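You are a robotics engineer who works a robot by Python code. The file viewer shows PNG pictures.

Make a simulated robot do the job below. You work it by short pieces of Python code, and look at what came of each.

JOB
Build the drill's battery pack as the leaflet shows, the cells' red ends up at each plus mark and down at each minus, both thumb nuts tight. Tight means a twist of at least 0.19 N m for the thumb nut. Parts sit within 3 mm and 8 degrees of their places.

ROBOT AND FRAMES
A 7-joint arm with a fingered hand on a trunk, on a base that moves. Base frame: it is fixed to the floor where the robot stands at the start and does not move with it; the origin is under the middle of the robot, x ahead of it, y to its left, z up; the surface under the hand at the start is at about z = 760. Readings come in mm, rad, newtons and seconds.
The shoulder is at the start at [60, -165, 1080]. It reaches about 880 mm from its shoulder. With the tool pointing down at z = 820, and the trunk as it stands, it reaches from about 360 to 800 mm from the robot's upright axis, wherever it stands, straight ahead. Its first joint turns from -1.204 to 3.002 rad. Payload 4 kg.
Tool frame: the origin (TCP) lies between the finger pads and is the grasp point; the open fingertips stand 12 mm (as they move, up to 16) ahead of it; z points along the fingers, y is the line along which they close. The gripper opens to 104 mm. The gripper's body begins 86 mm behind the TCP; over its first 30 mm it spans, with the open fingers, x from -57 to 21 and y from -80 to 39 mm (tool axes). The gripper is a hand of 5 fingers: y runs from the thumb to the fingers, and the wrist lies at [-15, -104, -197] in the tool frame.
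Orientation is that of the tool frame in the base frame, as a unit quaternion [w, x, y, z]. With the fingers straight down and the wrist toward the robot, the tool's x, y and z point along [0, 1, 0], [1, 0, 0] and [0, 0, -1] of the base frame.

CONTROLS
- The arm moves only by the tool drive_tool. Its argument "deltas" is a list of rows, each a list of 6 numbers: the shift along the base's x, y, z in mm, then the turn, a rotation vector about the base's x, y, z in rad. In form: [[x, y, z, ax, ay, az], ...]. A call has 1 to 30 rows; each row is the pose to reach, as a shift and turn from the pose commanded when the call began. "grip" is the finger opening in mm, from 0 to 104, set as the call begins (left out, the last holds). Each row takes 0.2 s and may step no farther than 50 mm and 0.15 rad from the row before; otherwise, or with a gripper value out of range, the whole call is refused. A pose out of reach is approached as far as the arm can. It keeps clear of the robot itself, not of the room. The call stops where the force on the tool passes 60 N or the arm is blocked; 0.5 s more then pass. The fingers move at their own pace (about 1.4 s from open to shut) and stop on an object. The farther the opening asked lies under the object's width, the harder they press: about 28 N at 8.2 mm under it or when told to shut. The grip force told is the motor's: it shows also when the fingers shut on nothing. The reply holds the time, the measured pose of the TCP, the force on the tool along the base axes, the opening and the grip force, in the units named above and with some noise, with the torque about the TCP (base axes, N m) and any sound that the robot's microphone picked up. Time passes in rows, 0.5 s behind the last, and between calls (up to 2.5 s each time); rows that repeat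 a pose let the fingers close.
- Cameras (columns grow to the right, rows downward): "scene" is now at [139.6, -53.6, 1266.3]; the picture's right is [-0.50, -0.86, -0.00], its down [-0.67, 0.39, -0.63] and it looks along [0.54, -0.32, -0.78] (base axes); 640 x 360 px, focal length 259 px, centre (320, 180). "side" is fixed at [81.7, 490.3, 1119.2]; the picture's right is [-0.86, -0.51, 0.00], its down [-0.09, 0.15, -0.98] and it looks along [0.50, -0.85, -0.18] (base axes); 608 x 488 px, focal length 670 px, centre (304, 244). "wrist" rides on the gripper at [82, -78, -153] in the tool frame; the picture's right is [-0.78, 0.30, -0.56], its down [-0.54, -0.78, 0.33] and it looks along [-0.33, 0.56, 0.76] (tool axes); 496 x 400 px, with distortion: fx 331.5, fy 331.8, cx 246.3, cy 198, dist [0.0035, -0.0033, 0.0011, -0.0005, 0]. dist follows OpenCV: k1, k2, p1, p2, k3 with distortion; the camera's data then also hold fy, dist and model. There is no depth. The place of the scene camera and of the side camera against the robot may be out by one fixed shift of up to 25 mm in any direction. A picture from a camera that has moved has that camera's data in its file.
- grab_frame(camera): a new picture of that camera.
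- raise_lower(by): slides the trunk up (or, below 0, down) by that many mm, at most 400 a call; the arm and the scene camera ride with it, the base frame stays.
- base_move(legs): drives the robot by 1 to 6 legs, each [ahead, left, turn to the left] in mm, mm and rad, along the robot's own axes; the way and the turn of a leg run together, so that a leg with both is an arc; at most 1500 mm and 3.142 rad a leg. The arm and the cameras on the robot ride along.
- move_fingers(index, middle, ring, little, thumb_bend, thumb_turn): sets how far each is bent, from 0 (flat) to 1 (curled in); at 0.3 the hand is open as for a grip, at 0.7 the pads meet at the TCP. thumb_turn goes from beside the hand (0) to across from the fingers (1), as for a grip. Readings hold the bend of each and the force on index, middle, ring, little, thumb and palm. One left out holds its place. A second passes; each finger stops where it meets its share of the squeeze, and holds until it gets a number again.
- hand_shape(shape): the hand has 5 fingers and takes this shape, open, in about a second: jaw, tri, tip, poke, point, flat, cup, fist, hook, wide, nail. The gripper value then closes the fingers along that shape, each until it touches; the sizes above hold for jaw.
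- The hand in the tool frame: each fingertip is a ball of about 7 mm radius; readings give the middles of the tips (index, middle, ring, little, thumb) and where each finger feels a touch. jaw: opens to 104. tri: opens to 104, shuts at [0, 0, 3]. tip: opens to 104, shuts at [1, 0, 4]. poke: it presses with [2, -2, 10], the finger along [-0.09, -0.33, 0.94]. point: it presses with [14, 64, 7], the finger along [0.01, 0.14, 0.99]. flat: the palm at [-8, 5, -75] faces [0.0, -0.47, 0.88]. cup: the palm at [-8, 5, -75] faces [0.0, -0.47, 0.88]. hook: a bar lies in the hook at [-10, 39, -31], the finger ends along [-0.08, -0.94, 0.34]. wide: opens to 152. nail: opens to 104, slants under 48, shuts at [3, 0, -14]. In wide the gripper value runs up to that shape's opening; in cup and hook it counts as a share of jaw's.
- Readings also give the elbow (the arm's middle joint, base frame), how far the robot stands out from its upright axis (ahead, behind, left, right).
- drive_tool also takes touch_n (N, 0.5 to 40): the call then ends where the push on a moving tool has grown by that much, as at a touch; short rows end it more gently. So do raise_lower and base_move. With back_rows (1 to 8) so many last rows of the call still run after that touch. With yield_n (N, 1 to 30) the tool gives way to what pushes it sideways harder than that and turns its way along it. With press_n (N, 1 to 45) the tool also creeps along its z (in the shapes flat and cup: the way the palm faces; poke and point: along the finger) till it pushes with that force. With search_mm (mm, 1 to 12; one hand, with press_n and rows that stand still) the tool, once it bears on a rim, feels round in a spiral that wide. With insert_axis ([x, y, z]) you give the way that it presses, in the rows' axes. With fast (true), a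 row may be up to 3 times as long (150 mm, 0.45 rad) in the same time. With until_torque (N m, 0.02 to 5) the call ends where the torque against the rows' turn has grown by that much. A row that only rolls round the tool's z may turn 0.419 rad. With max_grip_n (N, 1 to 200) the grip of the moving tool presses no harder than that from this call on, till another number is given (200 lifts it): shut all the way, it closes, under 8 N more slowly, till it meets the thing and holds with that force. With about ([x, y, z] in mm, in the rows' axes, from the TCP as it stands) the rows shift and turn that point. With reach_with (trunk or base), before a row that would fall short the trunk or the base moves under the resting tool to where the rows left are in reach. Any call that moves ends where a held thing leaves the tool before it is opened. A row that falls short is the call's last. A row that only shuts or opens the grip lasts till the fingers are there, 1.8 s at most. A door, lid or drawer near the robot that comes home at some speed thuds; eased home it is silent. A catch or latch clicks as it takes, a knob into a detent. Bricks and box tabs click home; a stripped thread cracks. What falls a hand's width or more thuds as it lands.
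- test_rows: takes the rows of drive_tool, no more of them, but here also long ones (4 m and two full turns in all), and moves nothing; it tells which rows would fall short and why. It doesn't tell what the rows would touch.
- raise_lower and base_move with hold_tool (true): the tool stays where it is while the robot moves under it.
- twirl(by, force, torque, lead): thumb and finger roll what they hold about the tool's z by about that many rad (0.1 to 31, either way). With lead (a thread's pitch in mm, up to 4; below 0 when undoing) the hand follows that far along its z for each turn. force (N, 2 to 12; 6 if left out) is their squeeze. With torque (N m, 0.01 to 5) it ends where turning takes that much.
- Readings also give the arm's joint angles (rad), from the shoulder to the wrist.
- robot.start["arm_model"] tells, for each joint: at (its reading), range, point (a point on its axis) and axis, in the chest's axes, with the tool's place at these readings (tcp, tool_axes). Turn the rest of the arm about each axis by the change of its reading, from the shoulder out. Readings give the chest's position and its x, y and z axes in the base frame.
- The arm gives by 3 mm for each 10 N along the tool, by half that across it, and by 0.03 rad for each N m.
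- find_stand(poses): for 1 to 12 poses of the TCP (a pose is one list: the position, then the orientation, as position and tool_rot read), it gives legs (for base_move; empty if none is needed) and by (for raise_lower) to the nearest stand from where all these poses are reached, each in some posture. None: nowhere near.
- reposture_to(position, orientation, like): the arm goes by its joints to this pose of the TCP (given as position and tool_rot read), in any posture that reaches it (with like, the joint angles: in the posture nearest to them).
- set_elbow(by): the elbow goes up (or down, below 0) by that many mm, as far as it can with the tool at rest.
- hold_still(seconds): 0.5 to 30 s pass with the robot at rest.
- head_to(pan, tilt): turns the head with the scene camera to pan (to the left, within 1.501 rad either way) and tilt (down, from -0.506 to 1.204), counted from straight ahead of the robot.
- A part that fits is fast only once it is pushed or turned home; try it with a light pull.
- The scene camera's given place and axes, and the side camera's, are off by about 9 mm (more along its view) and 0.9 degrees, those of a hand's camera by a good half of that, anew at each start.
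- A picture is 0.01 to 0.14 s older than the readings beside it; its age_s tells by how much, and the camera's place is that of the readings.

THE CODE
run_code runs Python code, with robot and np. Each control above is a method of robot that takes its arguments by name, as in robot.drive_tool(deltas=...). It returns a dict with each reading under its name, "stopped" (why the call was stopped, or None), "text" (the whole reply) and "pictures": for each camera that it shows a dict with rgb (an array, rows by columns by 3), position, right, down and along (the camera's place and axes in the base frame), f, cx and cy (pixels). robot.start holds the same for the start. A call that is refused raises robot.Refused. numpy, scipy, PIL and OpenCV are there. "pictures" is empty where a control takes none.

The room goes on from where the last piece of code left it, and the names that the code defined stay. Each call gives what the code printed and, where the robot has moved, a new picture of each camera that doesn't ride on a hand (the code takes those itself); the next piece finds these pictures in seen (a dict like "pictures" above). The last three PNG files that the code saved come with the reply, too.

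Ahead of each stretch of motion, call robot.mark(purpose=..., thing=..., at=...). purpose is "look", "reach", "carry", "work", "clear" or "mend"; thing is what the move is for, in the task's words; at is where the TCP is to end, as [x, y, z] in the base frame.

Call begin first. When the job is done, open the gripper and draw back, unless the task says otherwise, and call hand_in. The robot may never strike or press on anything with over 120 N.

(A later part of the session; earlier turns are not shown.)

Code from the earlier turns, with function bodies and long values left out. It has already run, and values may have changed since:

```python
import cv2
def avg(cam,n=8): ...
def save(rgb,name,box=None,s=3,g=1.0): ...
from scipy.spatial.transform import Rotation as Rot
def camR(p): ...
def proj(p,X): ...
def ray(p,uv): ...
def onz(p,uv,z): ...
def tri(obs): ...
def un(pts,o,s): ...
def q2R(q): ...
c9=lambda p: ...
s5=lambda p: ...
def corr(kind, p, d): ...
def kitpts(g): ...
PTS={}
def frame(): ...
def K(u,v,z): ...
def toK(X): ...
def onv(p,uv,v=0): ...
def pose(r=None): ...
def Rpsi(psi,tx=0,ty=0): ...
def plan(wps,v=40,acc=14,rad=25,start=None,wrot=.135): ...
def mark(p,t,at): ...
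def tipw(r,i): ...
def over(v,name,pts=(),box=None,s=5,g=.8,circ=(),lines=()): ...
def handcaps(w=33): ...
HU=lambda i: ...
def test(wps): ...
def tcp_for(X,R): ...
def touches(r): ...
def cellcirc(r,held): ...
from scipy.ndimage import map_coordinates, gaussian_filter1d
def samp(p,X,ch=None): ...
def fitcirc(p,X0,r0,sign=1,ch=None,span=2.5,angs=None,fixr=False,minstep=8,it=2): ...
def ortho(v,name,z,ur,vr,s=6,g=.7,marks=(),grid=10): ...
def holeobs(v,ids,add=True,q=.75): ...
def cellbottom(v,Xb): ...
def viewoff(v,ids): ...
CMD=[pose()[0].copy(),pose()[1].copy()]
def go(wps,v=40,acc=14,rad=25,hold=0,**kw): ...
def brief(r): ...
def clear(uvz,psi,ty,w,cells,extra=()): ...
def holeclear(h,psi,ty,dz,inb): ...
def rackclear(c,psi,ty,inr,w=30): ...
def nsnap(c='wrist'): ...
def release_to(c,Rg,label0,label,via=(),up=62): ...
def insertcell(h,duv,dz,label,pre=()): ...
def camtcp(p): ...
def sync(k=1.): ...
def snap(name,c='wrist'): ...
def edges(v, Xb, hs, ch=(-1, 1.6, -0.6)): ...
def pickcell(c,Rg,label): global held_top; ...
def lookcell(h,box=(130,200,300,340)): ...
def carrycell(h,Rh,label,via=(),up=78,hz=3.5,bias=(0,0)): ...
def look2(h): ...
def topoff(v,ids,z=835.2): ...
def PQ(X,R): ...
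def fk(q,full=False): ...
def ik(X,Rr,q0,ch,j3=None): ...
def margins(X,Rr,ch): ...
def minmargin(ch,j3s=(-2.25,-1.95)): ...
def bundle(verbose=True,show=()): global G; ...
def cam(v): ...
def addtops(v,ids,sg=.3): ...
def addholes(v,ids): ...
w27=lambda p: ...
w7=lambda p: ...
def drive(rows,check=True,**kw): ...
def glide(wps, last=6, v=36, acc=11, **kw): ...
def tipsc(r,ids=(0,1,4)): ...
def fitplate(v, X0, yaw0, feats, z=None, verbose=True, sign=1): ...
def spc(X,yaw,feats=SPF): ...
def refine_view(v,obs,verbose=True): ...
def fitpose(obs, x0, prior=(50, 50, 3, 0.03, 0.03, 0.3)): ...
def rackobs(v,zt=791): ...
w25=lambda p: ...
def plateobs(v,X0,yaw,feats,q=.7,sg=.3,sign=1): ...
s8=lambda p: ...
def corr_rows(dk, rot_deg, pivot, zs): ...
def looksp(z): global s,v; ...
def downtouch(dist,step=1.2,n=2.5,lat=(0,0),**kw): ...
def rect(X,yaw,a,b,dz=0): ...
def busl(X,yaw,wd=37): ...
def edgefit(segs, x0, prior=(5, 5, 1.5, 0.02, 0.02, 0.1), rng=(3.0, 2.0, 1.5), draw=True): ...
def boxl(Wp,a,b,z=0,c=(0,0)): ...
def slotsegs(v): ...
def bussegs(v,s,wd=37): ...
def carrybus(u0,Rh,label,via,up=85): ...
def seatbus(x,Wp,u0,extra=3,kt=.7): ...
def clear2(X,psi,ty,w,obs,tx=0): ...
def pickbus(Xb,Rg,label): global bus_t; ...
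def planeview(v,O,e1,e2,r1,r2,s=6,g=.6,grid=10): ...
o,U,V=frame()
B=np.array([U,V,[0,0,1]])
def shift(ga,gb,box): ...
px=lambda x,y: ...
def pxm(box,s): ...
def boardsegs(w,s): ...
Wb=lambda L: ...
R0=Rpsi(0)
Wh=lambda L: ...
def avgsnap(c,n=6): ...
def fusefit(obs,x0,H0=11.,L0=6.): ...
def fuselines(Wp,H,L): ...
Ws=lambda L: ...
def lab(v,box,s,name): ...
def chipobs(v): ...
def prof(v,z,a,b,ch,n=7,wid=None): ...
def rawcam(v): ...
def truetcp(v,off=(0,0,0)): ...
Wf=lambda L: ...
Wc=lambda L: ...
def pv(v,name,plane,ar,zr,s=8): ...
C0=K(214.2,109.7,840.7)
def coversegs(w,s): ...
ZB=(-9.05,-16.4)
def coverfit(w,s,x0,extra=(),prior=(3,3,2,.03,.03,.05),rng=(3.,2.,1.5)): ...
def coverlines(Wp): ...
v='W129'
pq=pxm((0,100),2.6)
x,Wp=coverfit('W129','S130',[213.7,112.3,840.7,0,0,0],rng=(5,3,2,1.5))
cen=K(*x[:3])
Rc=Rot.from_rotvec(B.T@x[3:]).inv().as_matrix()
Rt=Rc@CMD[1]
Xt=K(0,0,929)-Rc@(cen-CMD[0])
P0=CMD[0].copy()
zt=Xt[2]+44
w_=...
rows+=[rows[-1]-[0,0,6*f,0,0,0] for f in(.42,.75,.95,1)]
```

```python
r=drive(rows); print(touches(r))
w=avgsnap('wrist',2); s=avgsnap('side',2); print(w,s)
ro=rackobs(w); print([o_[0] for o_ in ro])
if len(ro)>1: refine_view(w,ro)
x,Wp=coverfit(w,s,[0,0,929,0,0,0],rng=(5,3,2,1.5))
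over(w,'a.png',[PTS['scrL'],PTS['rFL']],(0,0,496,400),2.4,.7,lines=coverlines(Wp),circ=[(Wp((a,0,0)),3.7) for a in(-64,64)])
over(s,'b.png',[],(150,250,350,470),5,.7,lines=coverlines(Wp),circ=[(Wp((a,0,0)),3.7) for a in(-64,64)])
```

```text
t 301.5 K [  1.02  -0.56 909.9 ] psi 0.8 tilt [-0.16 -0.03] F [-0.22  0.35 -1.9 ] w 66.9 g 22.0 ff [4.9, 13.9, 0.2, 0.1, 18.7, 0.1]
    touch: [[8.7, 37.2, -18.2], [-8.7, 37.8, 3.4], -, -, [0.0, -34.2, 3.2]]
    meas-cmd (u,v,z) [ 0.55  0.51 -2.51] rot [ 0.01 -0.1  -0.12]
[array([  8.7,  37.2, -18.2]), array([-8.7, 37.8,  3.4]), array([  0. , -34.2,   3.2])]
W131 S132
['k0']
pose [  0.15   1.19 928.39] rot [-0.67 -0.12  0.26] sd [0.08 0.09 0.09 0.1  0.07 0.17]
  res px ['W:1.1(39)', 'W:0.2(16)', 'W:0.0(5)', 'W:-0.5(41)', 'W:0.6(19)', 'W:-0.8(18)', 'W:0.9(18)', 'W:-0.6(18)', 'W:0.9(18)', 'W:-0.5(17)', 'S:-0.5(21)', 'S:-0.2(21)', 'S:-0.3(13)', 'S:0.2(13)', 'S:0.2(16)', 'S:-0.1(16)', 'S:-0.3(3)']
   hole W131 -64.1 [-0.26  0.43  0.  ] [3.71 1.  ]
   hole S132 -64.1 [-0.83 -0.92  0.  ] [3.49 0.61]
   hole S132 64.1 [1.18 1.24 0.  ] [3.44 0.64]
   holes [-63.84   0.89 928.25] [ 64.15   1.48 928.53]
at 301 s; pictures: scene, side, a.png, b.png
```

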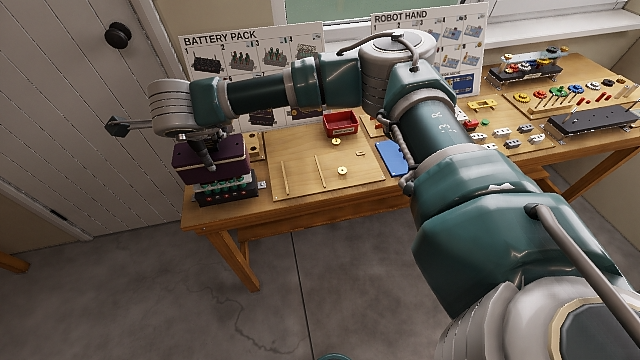

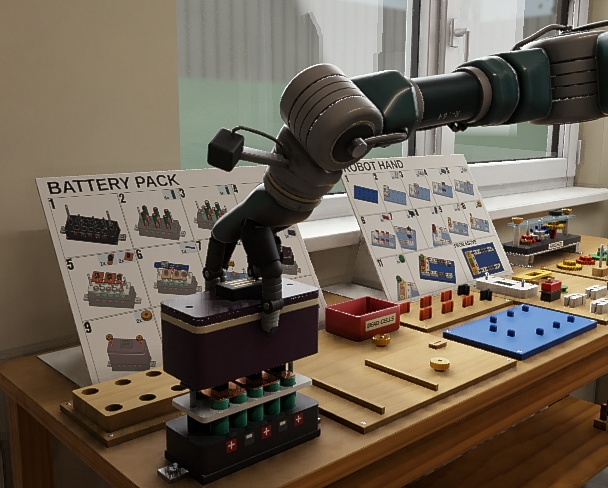

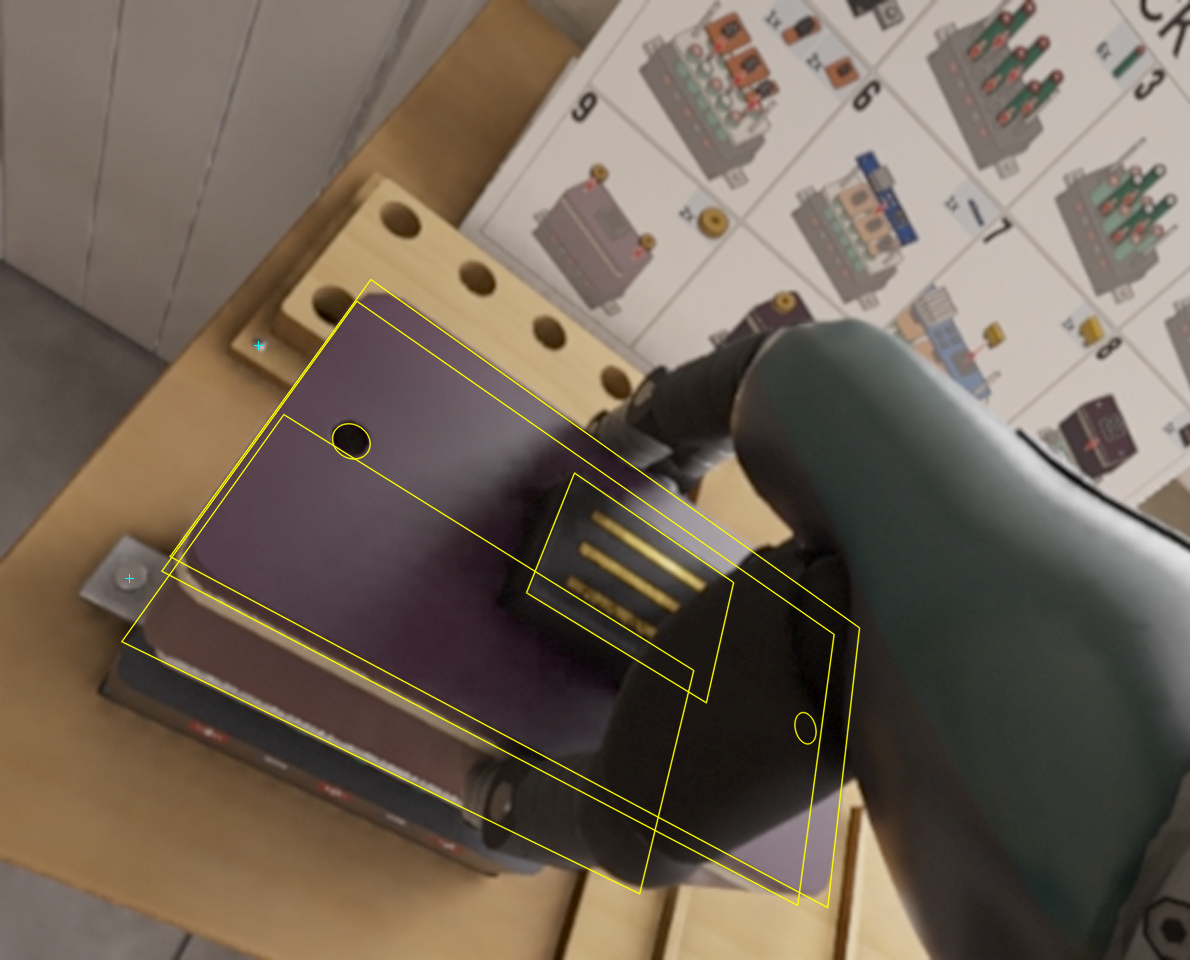

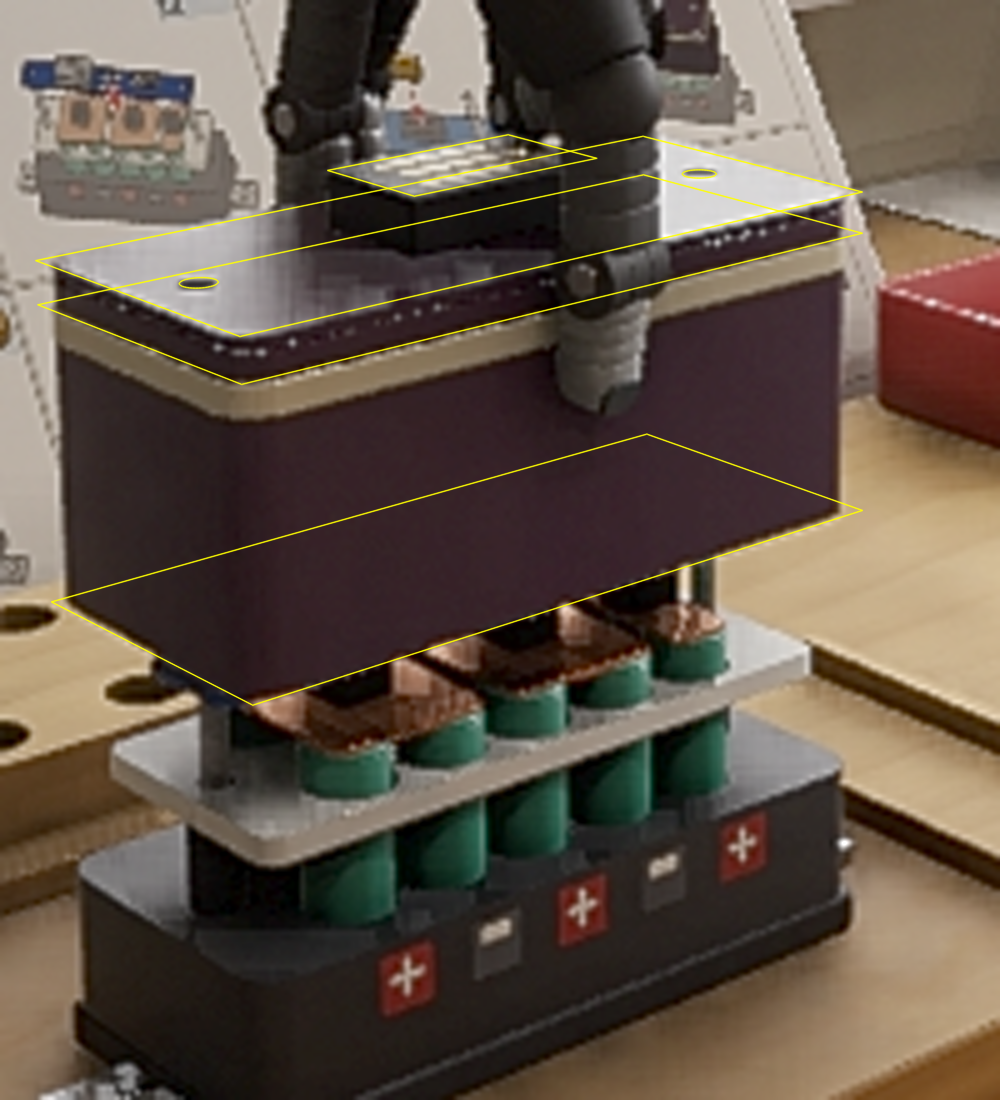

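```python
def rackobs2(v,ids=range(10),q=.6):
    out=[]
    for i in ids:
        X=PTS[f'k{i}'] if i!=3 and i!=4 else K(*( {3:(37.95,185.2,789.6),4:(79.95,185.2,789.6)}[i]))
        f=fitcirc(cam(v),X,9.6,span=3)
        if f is not None and f[2]>q and abs(f[1]-9.6)<.8: out.append((X,proj(cam(v),f[0])[0],.4))
    return out
def blob(v,X,rad,sign=1):
    f=fitcirc(cam(v),X,rad,sign=sign,span=2.); return f
pq=pxm((0,0),2.4); ro=rackobs2(w,range(4),.45); print(len(ro))
refine_view(w,ro+[('scrL',pq(131,575),.5),('rFL',pq(260,345),.5)])
def extra_bottom(s): return [(s,(-68,-36.15,-71),(68,-36.15,-71)),(s,(-78.5,-28,-71),(-78.5,28,-71)),(s,(-68,-36.15,-.4),(-10,-36.15,-.4)),(s,(25,-36.15,-.4),(68,-36.15,-.4)),(s,(-78.5,-28,-.4),(-78.5,28,-.4))]
x,Wp=coverfit(w,s,x,extra=extra_bottom(s))
over(s,'b.png',[],(150,280,340,400),6,.7,lines=coverlines(Wp),circ=[(Wp((a,0,0)),3.7) for a in(-64,64)])
```

```text
4
W131 view shift [-0.08 -0.51 -0.35] rot [-0.06  0.01  0.05] res [0.5 0.2 0.4 0.4 0.8 0.9]
pose [ -0.12   0.26 928.57] rot [-0.58 -0.13  0.2 ] sd [0.07 0.09 0.08 0.09 0.07 0.14]
  res px ['W:0.7(39)', 'W:-0.1(17)', 'W:0.6(5)', 'W:-0.5(41)', 'W:0.7(19)', 'W:-0.7(18)', 'W:0.9(18)', 'W:-0.6(18)', 'W:0.8(18)', 'W:-0.6(18)', 'S:-0.3(21)', 'S:0.1(21)', 'S:-0.1(14)', 'S:0.4(14)', 'S:0.1(16)', 'S:-0.1(17)', 'S:0.0(3)', 'S:0.3(54)', 'S:-0.5(15)', 'S:-0.3(25)', 'S:-0.1(15)', 'S:0.0(16)']
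   hole W131 -64.1 [-0.2   0.32  0.  ] [3.69 1.  ]
   hole S132 -64.1 [-0.68 -0.33  0.  ] [3.45 0.61]
   hole S132 64.1 [0.95 1.64 0.  ] [3.46 0.62]
   holes [-64.12   0.04 928.42] [ 63.88   0.49 928.71]
at 301 s; pictures: b.png
```

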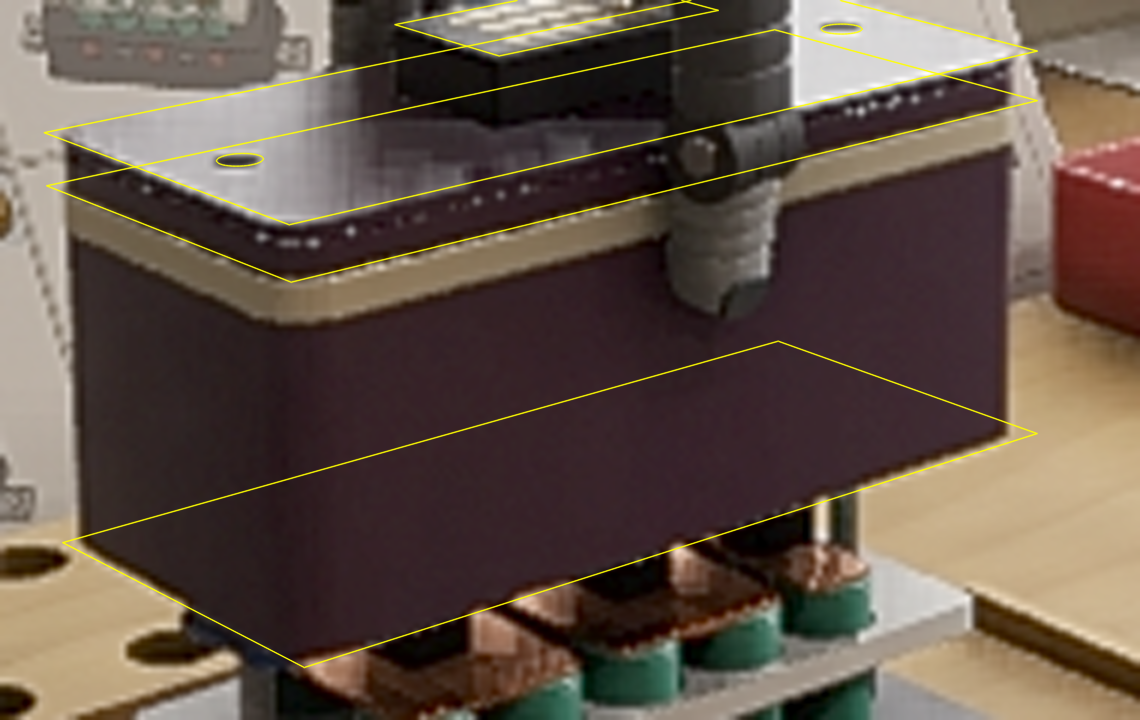

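```python
z0=CMD[0][2]
rows=corr_rows((.2,-.4,0),(.35,.1,-.2),K(0,0,928.5),[3,8,13,18,23,27,30,32,34.5,38,41,43,44.5,46,47.5,50,53,55,56.3,57.5,58.7,60])
r=drive(rows,touch_n=4); print('down',z0-CMD[0][2],touches(r))
w=avgsnap('wrist',2); s=avgsnap('side',2); print(w,s)
Wc=lambda L:K(L[0],L[1],871.3+L[2])
over(w,'a.png',[PTS['studL']],(0,100,450,400),2.6,.7)
over(s,'b.png',[],(150,290,350,490),5,.6,lines=coverlines(Wc)[:2])
```

```text
t 306.6 K [  2.07  -2.22 854.5 ] psi 0.8 tilt [-0.13 -0.19] F [-0.47  0.48 -0.7 ] w 67.2 g 22.1 ff [5.9, 14.3, 0.2, 0.0, 20.1, 0.0]
    touch: [[8.1, 38.8, -18.3], [-8.6, 38.6, 4.4], -, -, [0.2, -32.6, 2.6]]
    stopped in row 22: the force on the tool changed by as much as was asked; the commanded pose now lies on the row's line, as far along as the tool got
    meas-cmd (u,v,z) [ 1.43 -0.85  0.  ] rot [0.04 0.42 0.08]
down 57.91147436632082 [array([  8.1,  38.8, -18.3]), array([-8.6, 38.6,  4.4]), array([  0.2, -32.6,   2.6])]
W133 S134
at 307 s; pictures: scene, side, a.png, b.png
```

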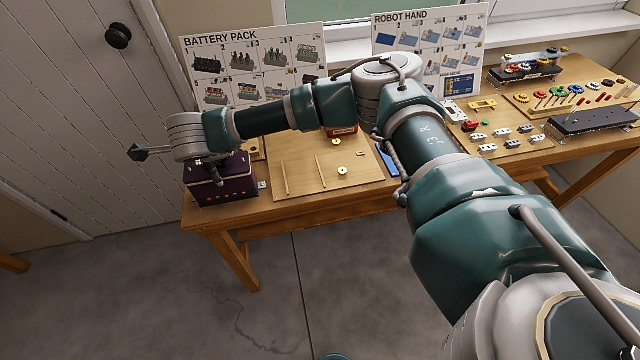

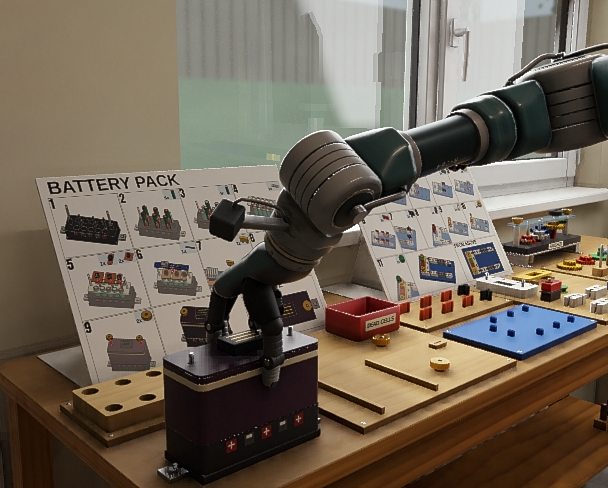

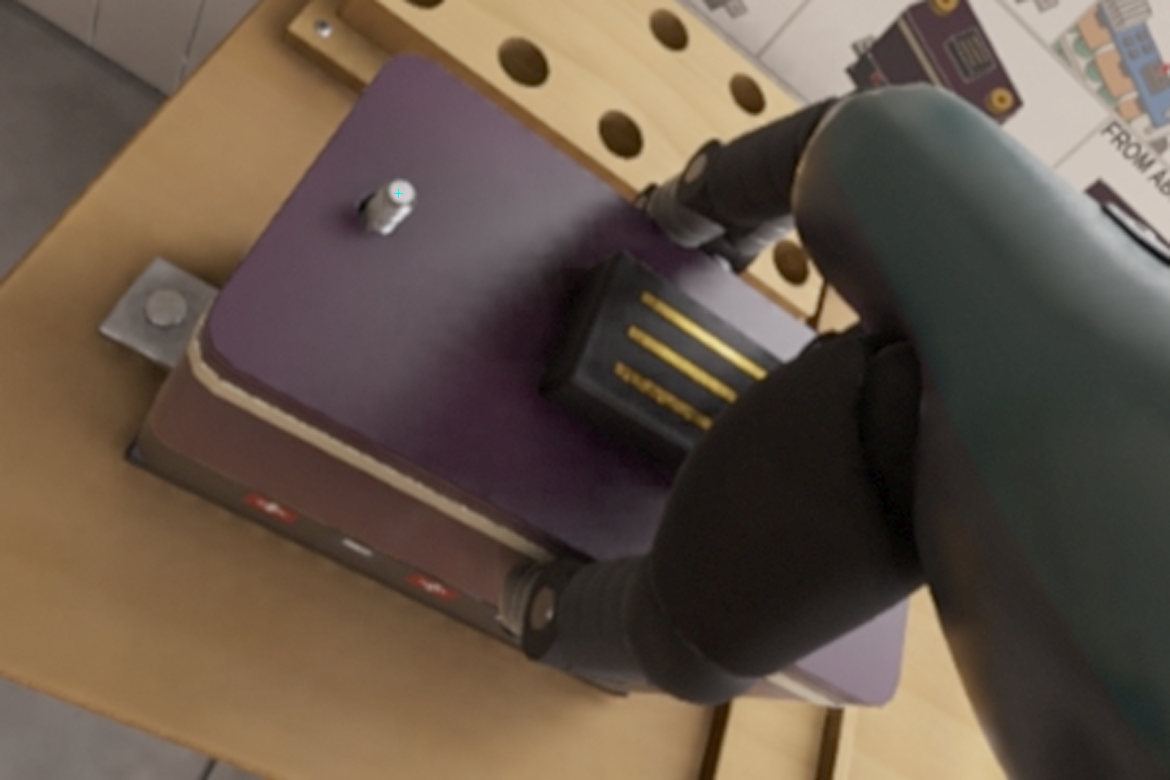

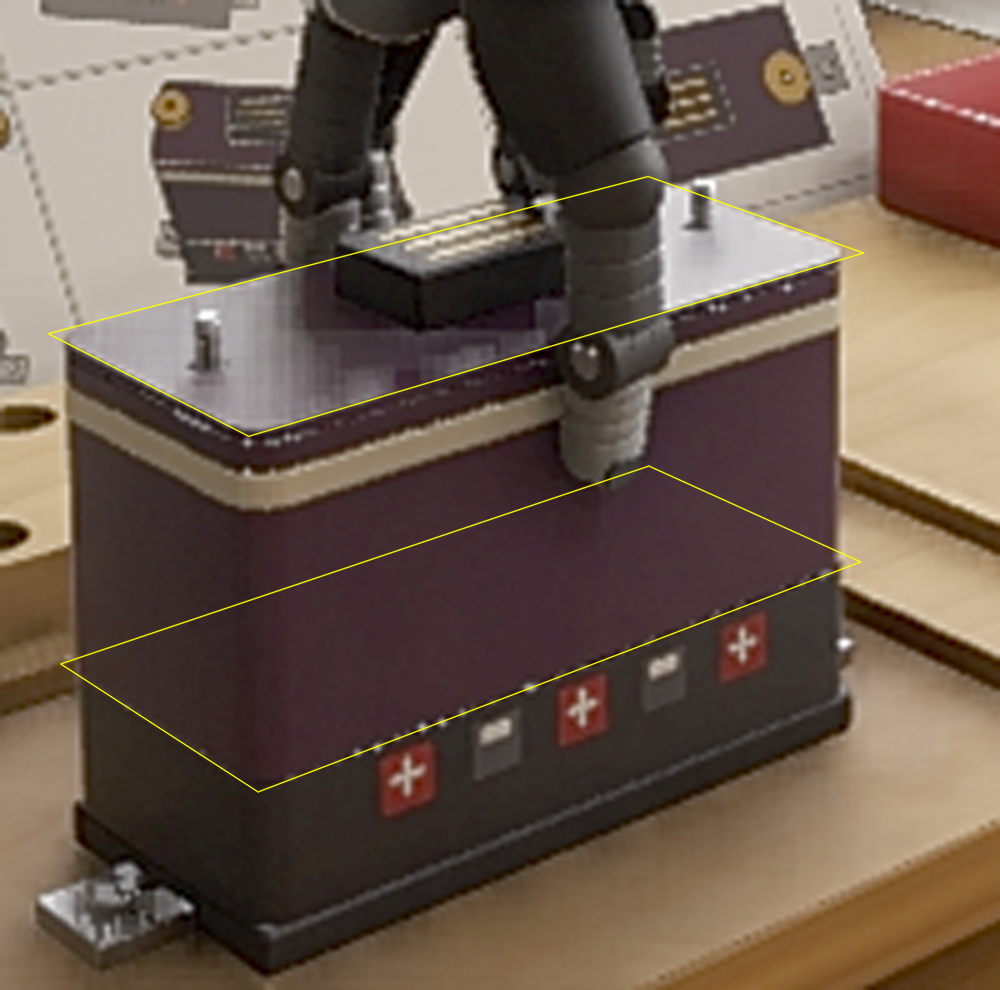

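```python
mark('clear','cover',CMD[0]+[0,0,50])
r=drive([[0]*6],grip=96); print(touches(r))
Xg=tcp_for(K(320.5,-15.9,780),R0); Xh=Xg+[0,0,26]
mark('reach','thumb nut',Xg)
r=glide([(CMD[0]+[0,0,52],R0,28),(K(200,-10,905),R0,80),(Xh+[0,0,25]-U*8,R0,25),(Xh,R0)],last=4,v=42,acc=13)
LAST=robot.hand_shape(shape='tip'); brief(LAST); print(LAST['fingertips'])
w=avgsnap('wrist',2); s=avgsnap('side',3); print(w,s,truetcp(w))
over(w,'a.png',[PTS['nutA']],(140,220,280,340),7,.8,circ=[(PTS['nutA'],13)])
over(s,'b.png',[],(420,345,460,380),22,.7,circ=[(PTS['nutA'],13)])
over(s,'c.png',[],(150,290,350,490),5,.6)
```

```text
t 308.3 K [  2.23  -2.06 854.8 ] psi 0.8 tilt [-0.16 -0.03] F [ 0.34 -0.42 -0.4 ] w 95.9 g 0.0 ff [0.0, 0.1, 0.0, 0.0, 0.0, 0.0]
    mean force: [0.14, 0.03, -0.25]
    meas-cmd (u,v,z) [ 1.59 -0.69  0.3 ] rot [0.02 0.26 0.08]
[]
t 311.8 K [321.22 -17.47 807.3 ] psi -0.2 tilt [-0.32 -0.05] F [-0.   -0.32 -0.5 ] w 96.5 g 0.0 ff [0.0, 0.1, 0.0, 0.1, 0.0, 0.0]
    meas-cmd (u,v,z) [ 0.42 -2.17 -2.2 ] rot [ 0.32 -0.05 -0.17]
t 312.7 K [321.22 -17.47 807.5 ] psi -0.2 tilt [-0.32 -0.05] F [-0.53  0.36 -0.4 ] w 98.2 g 0.0 ff [0.0, 0.0, 0.0, 0.0, 0.0, 0.0]
[[-0.5, 58.9, 2.0], [-8.9, -4.3, -45.6], [-24.4, -6.6, -55.8], [-35.9, -8.4, -62.0], [-0.4, -58.8, 1.7]]
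W135 S136 [320.07 -15.36 808.48]
at 313 s; pictures: scene, side, a.png, b.png, c.png
```

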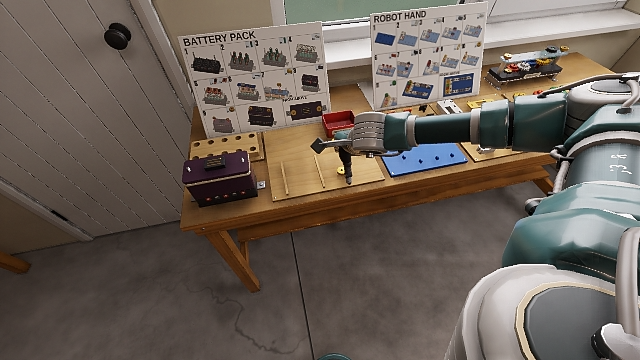

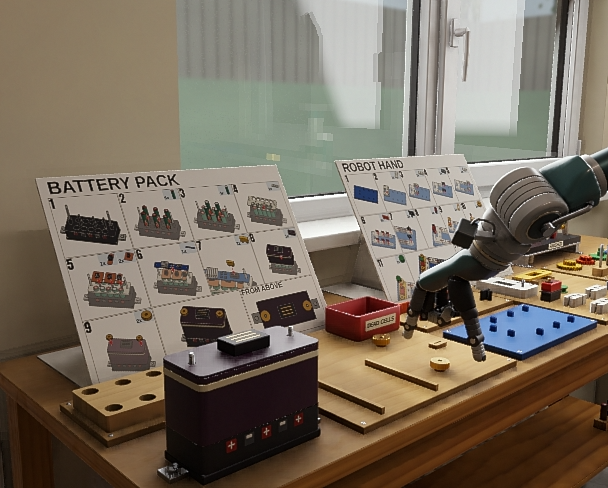

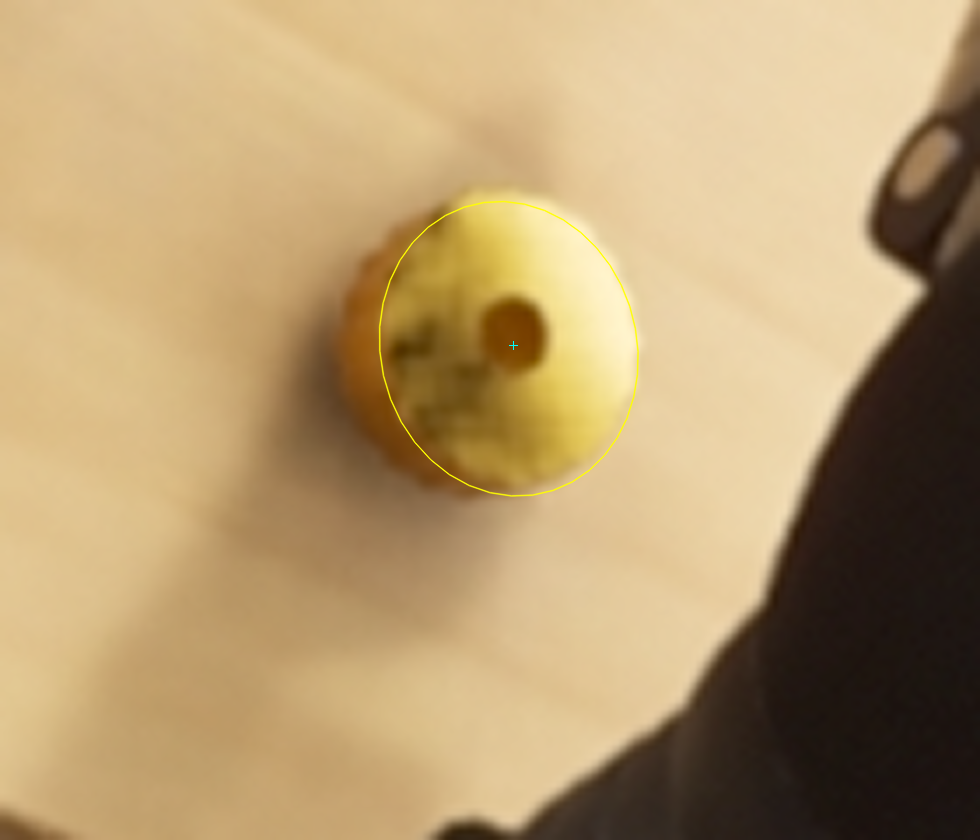

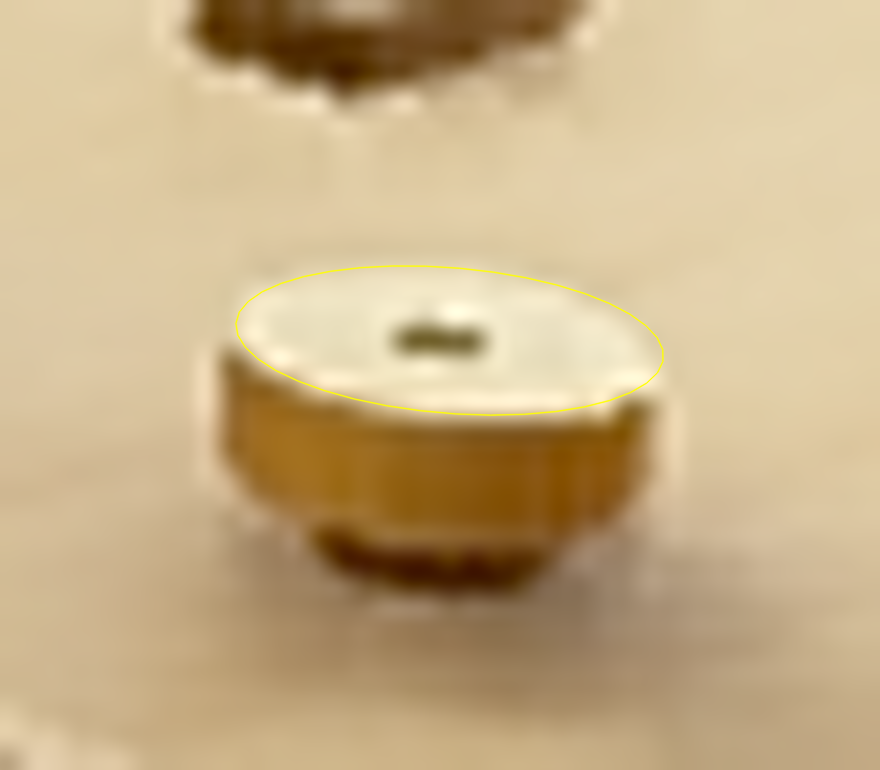

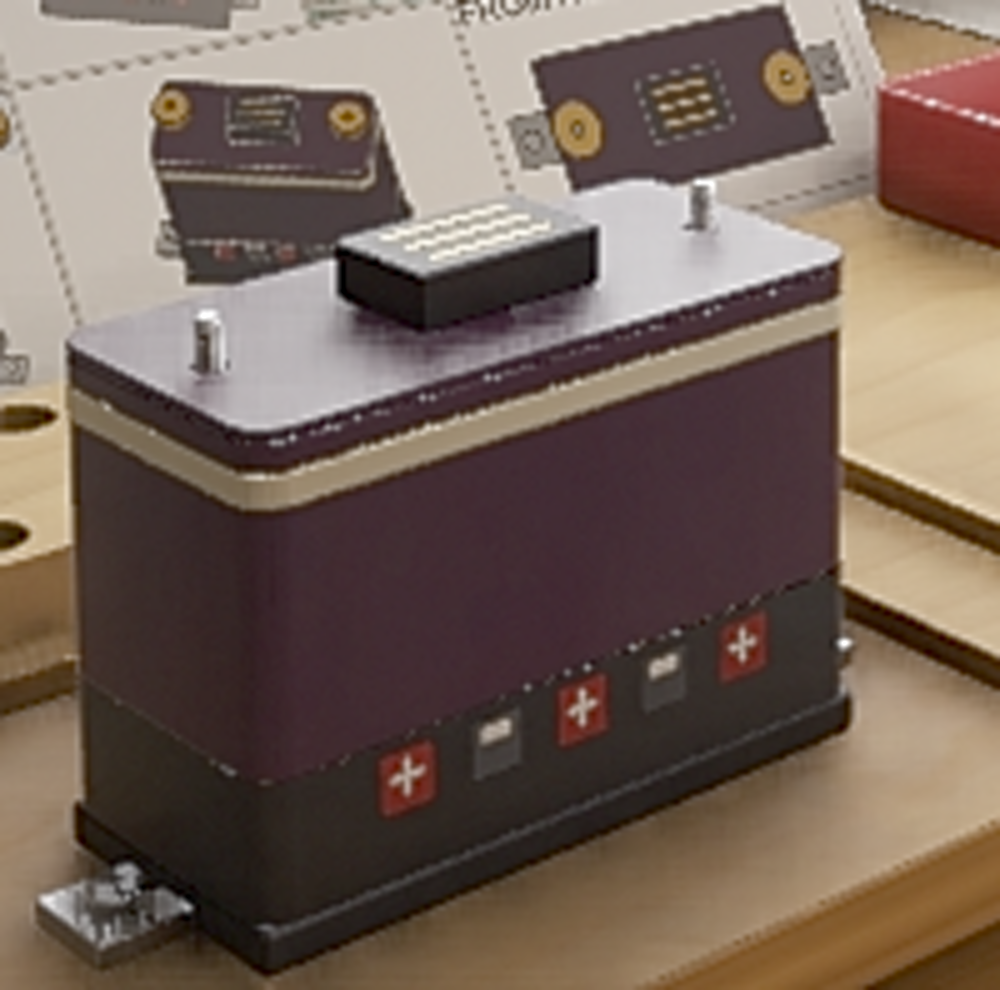

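```python
f=fitcirc(cam(w),PTS['nutA'],3.15,span=2.5); nk=toK(f[0]); print(nk,f[1:])
t=truetcp(w); d=U*(nk[0]+.2-t[0])+V*(nk[1]+.9-t[1]); dz=25.2; print(B@d)
r=drive([np.r_[d*min(1,f*2)-[0,0,dz*f],0,0,0] for f in(.12,.35,.62,.83,.96,1)],grip=44)
r=drive([[0]*6],grip=0,max_grip_n=10); print(r['fingertips'],touches(r))
w=avgsnap('wrist',2); s=avgsnap('side',3); print(w,s,truetcp(w))
over(w,'a.png',[PTS['nutA']],(160,210,300,330),7,.8,circ=[(PTS['nutA'],13)])
over(s,'b.png',[],(410,335,470,385),16,.7,circ=[(PTS['nutA'],13)])
```

```text
[320.32 -14.89 783.17] (np.float64(3.4257267266449554), 0.8055555555555556)
[0.45 1.37 0.  ]
t 314.4 K [321.98 -15.23 781.7 ] psi -0.2 tilt [-0.32 -0.05] F [-0.2  1.3  0.6] w 41.6 g 0.0 ff [0.0, 0.0, 0.0, 0.0, 0.0, 0.0]
    meas-cmd (u,v,z) [ 0.73 -1.3  -2.6 ] rot [ 0.32 -0.05 -0.17]
t 316.2 K [322.1 -15.3 781.5] psi -0.2 tilt [-0.32 -0.05] F [-0.41 -0.03  0.7 ] w 18.5 g 10.0 ff [9.9, 0.0, 0.0, 0.1, 9.9, 0.0]
    mean force: [0.01, -0.04, 0.27]
    touch: [[-0.2, 10.6, 3.7], -, -, -, [1.8, -12.3, 3.0]]
    meas-cmd (u,v,z) [ 0.85 -1.36 -2.8 ] rot [ 0.32 -0.05 -0.17]
[[0.0, 16.0, 4.1], [-8.2, -4.3, -52.0], [-24.8, -7.3, -60.0], [-36.4, -7.7, -65.3], [0.1, -17.8, 2.8]] [array([-0.2, 10.6,  3.7]), array([  1.8, -12.3,   3. ])]
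W137 S138 [320.22 -13.95 782.73]
at 316 s; pictures: scene, side, a.png, b.png
```

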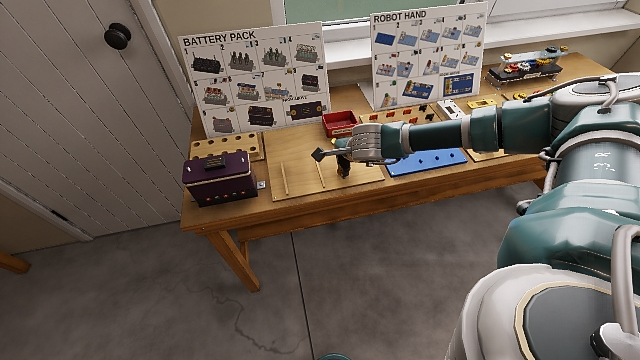

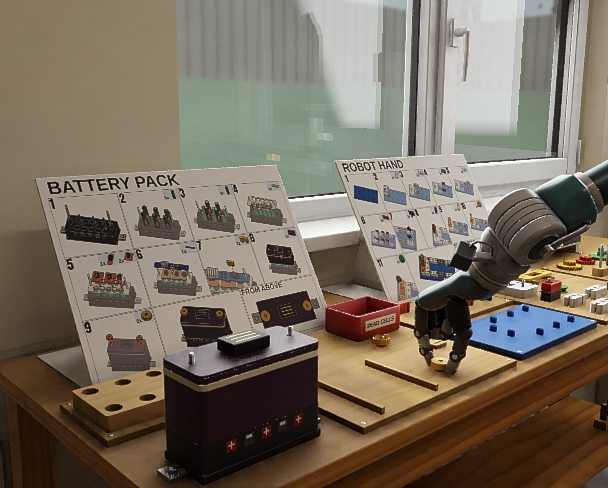

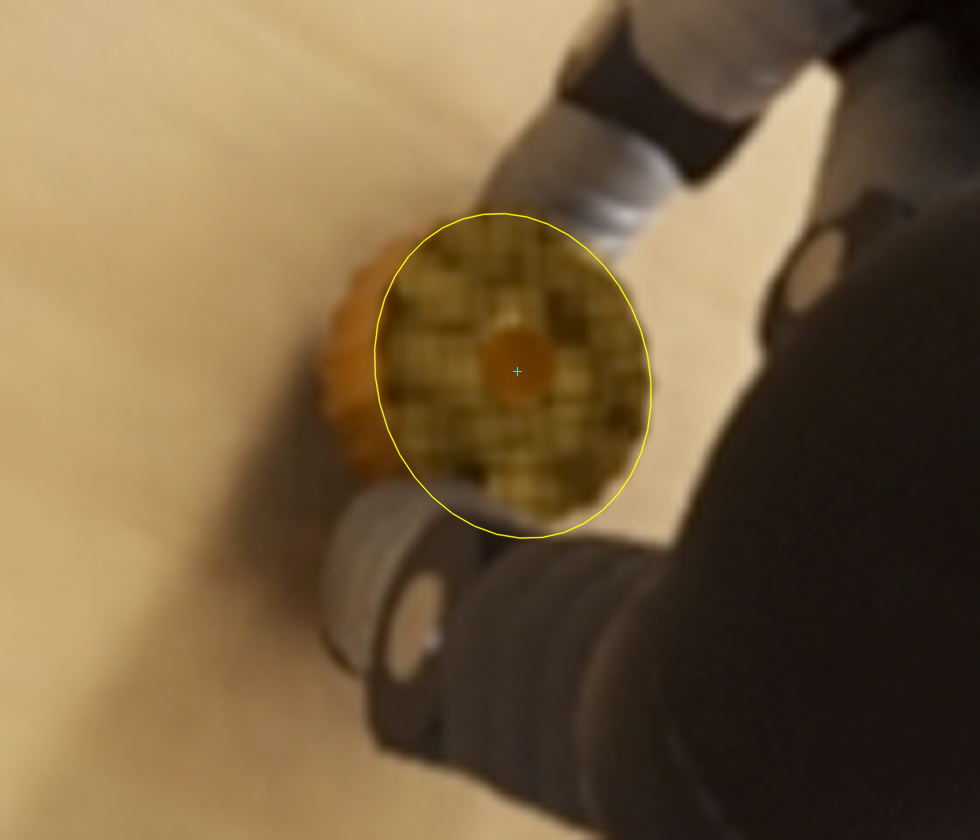

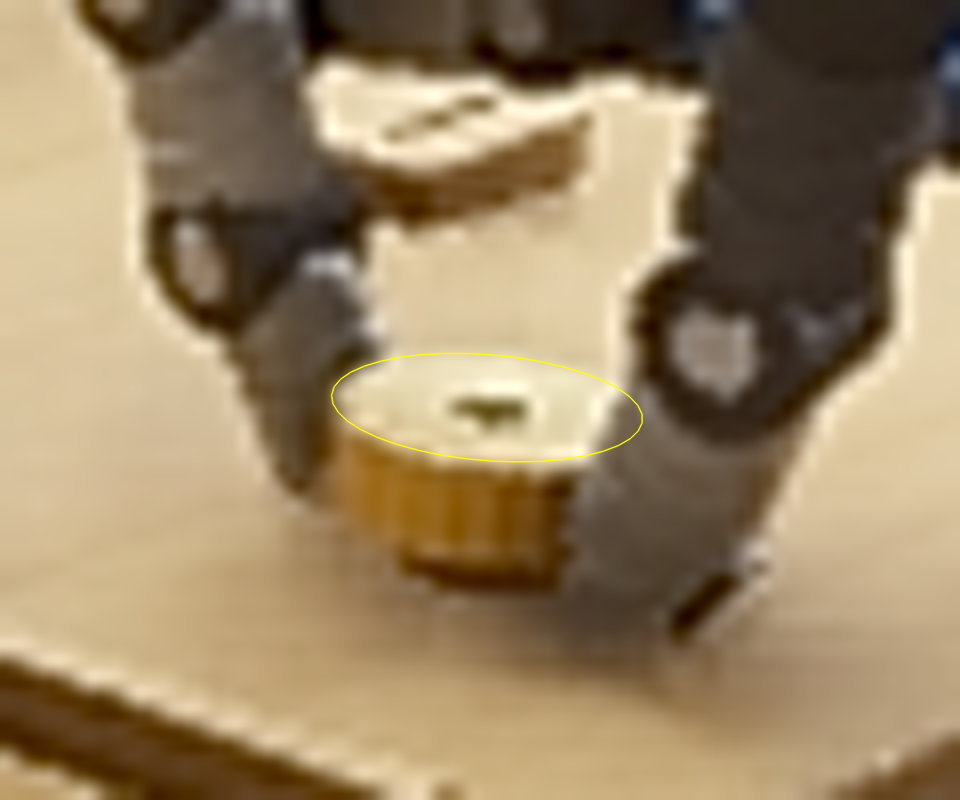

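```python
def carry_nut(off,u):
    Xh=K(u,0,899.6)+off; mark('carry','thumb nut',Xh-[0,0,6]); P0=CMD[0].copy()
    rows=[np.array([0,0,z,0,0,0.]) for z in(2,8)]
    k0=toK(P0); m=K(min(190,k0[0]-60),k0[1]*.45,918)
    w_=plan([(P0+[0,0,60]-U*8,R0,40),(m,R0,70),(Xh+[0,0,20],R0,16),(Xh+[0,0,5],R0)],v=44,acc=13,start=(P0+[0,0,8],CMD[1]))
    rows+=[q+[0,0,8,0,0,0] for q in w_]; rows+=[rows[-1]-[0,0,5*f,0,0,0] for f in(.42,.75,.95,1)]
    print([tuple(int(round(c)) for c in toK(P0+q[:3])) for q in rows])
    return drive(rows)
r=carry_nut(CMD[0]-K(320.3,-15.2,783.2),-64); print(touches(r))
w=avgsnap('wrist',3); s=avgsnap('side',4); print(w,s,truetcp(w))
N=K(-64,0,899.6)
over(w,'a.png',[N,PTS['studL']],(160,210,300,330),7,.8,circ=[(N,13)])
over(s,'b.png',[N,PTS['studL']],(162,315,222,372),16,.7,circ=[(N,13)])
over(w,'c.png',[],(0,0,496,400),2,.7)
```

```text
[(321, -14, 786), (321, -14, 792), (320, -14, 801), (315, -14, 822), (297, -13, 851), (261, -11, 876), (223, -8, 896), (182, -6, 911), (139, -5, 918), (96, -3, 919), (53, -2, 919), (10, -1, 920), (-26, 0, 920), (-52, 1, 920), (-63, 1, 911), (-63, 1, 906), (-63, 1, 904), (-63, 1, 902), (-63, 1, 901), (-63, 1, 901)]
t 320.5 K [-62.36  -0.89 898.6 ] psi -0.2 tilt [-0.32 -0.05] F [ 0.71  1.07 -0.2 ] w 18.5 g 10.4 ff [9.5, 0.1, 0.0, 0.0, 9.5, 0.1]
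    touch: [[-0.2, 12.1, 4.1], -, -, -, [1.1, -12.6, 2.7]]
    meas-cmd (u,v,z) [ 0.68 -2.16 -2.1 ] rot [ 0.32 -0.05 -0.17]
[array([-0.2, 12.1,  4.1]), array([  1.1, -12.6,   2.7])]
W139 S140 [-63.77   1.17 899.71]
at 321 s; pictures: scene, side, a.png, b.png, c.png
```

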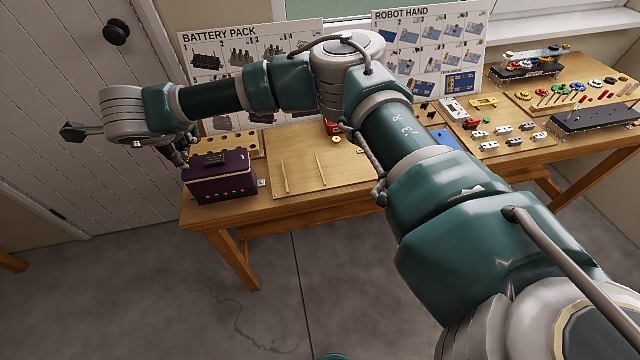

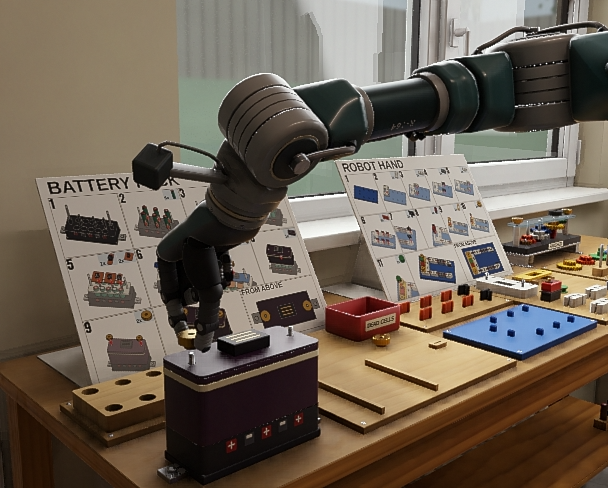

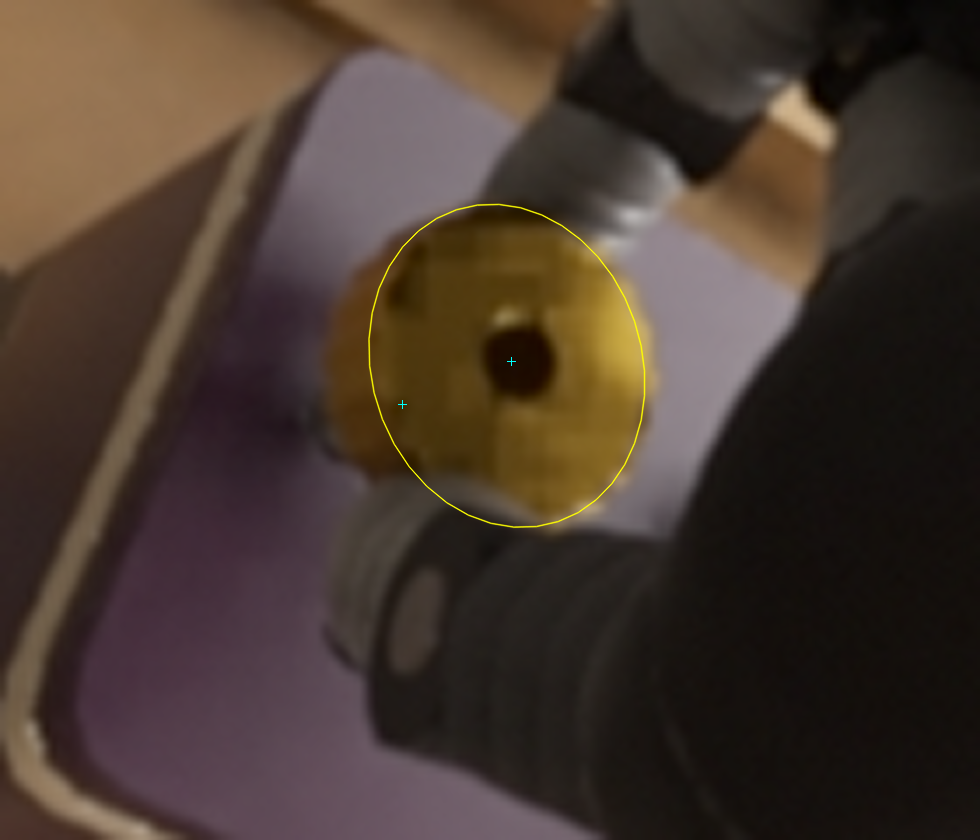

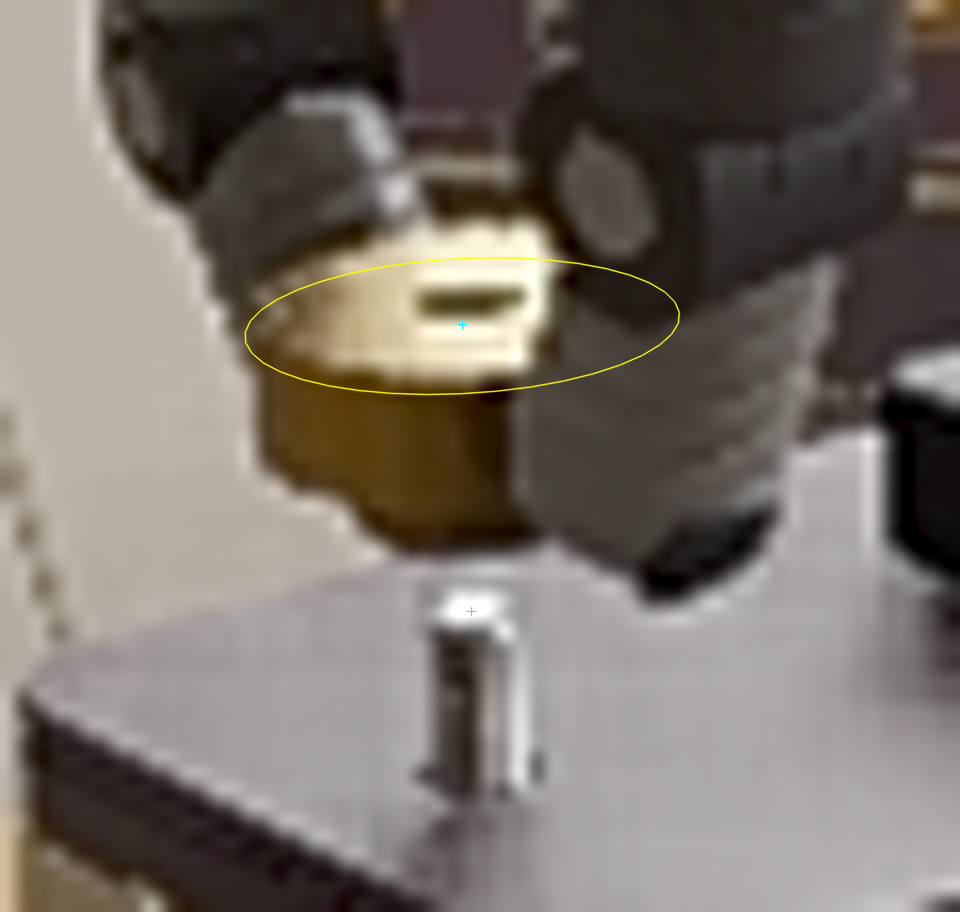

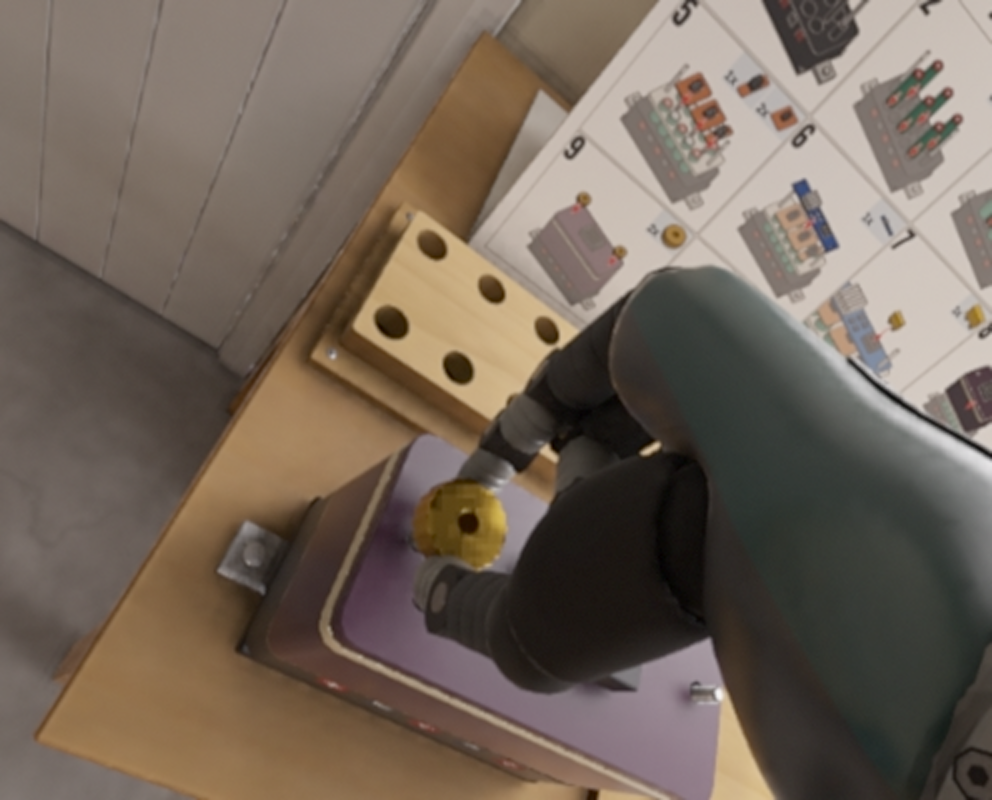

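```python
ro=rackobs2(w,[0,1,2,5,6],.6); print(len(ro))
over(w,'b.png',[PTS['studR']],(335,330,375,362),20,.8,circ=[(PTS['studR'],2.5)])
f=fitcirc(cam(w),PTS['scrL'],4.6,sign=-1,span=2); print(None if f is None else (toK(f[0]),f[1:]))
over(w,'c.png',[PTS['scrL']],(105,255,150,300),16,.8)
pa=pxm((160,210),7); pb=pxm((162,315),16)
refine_view(w,ro+[('scrL',np.array([127.0,276.3]),.6),('studR',np.array([358.6,347.2]),.6)])
X,e=tri([(cam(w),pa(520,362)),(cam(s),pb(472,301))]); print(toK(X),e,truetcp(w))
print('stud in side',proj(cam(s),PTS['studL']),pb(471,610))
over(w,'a.png',[X],(160,210,300,330),7,.6,circ=[(X,13),(X-[0,0,8],13),(X,3.15),(K(-64,0,871.5),3.7)],lines=coverlines(Wc)[:3])
```

```text
5
(array([-89.64,   1.36, 767.62]), (np.float64(4.793471456160986), 0.625))
W139 view shift [ 0.2  -0.48 -0.24] rot [-0.05 -0.03 -0.  ] res [0.2 0.6 0.6 0.2 0.2 0.9 0.7]
[-64.    -1.23 901.39] [0.08793315107864783, 0.051191161778344346] [-63.49   0.55 899.44]
stud in side [[190.98 352.72]] [190.97 352.66]
at 321 s; pictures: b.png, c.png, a.png
```

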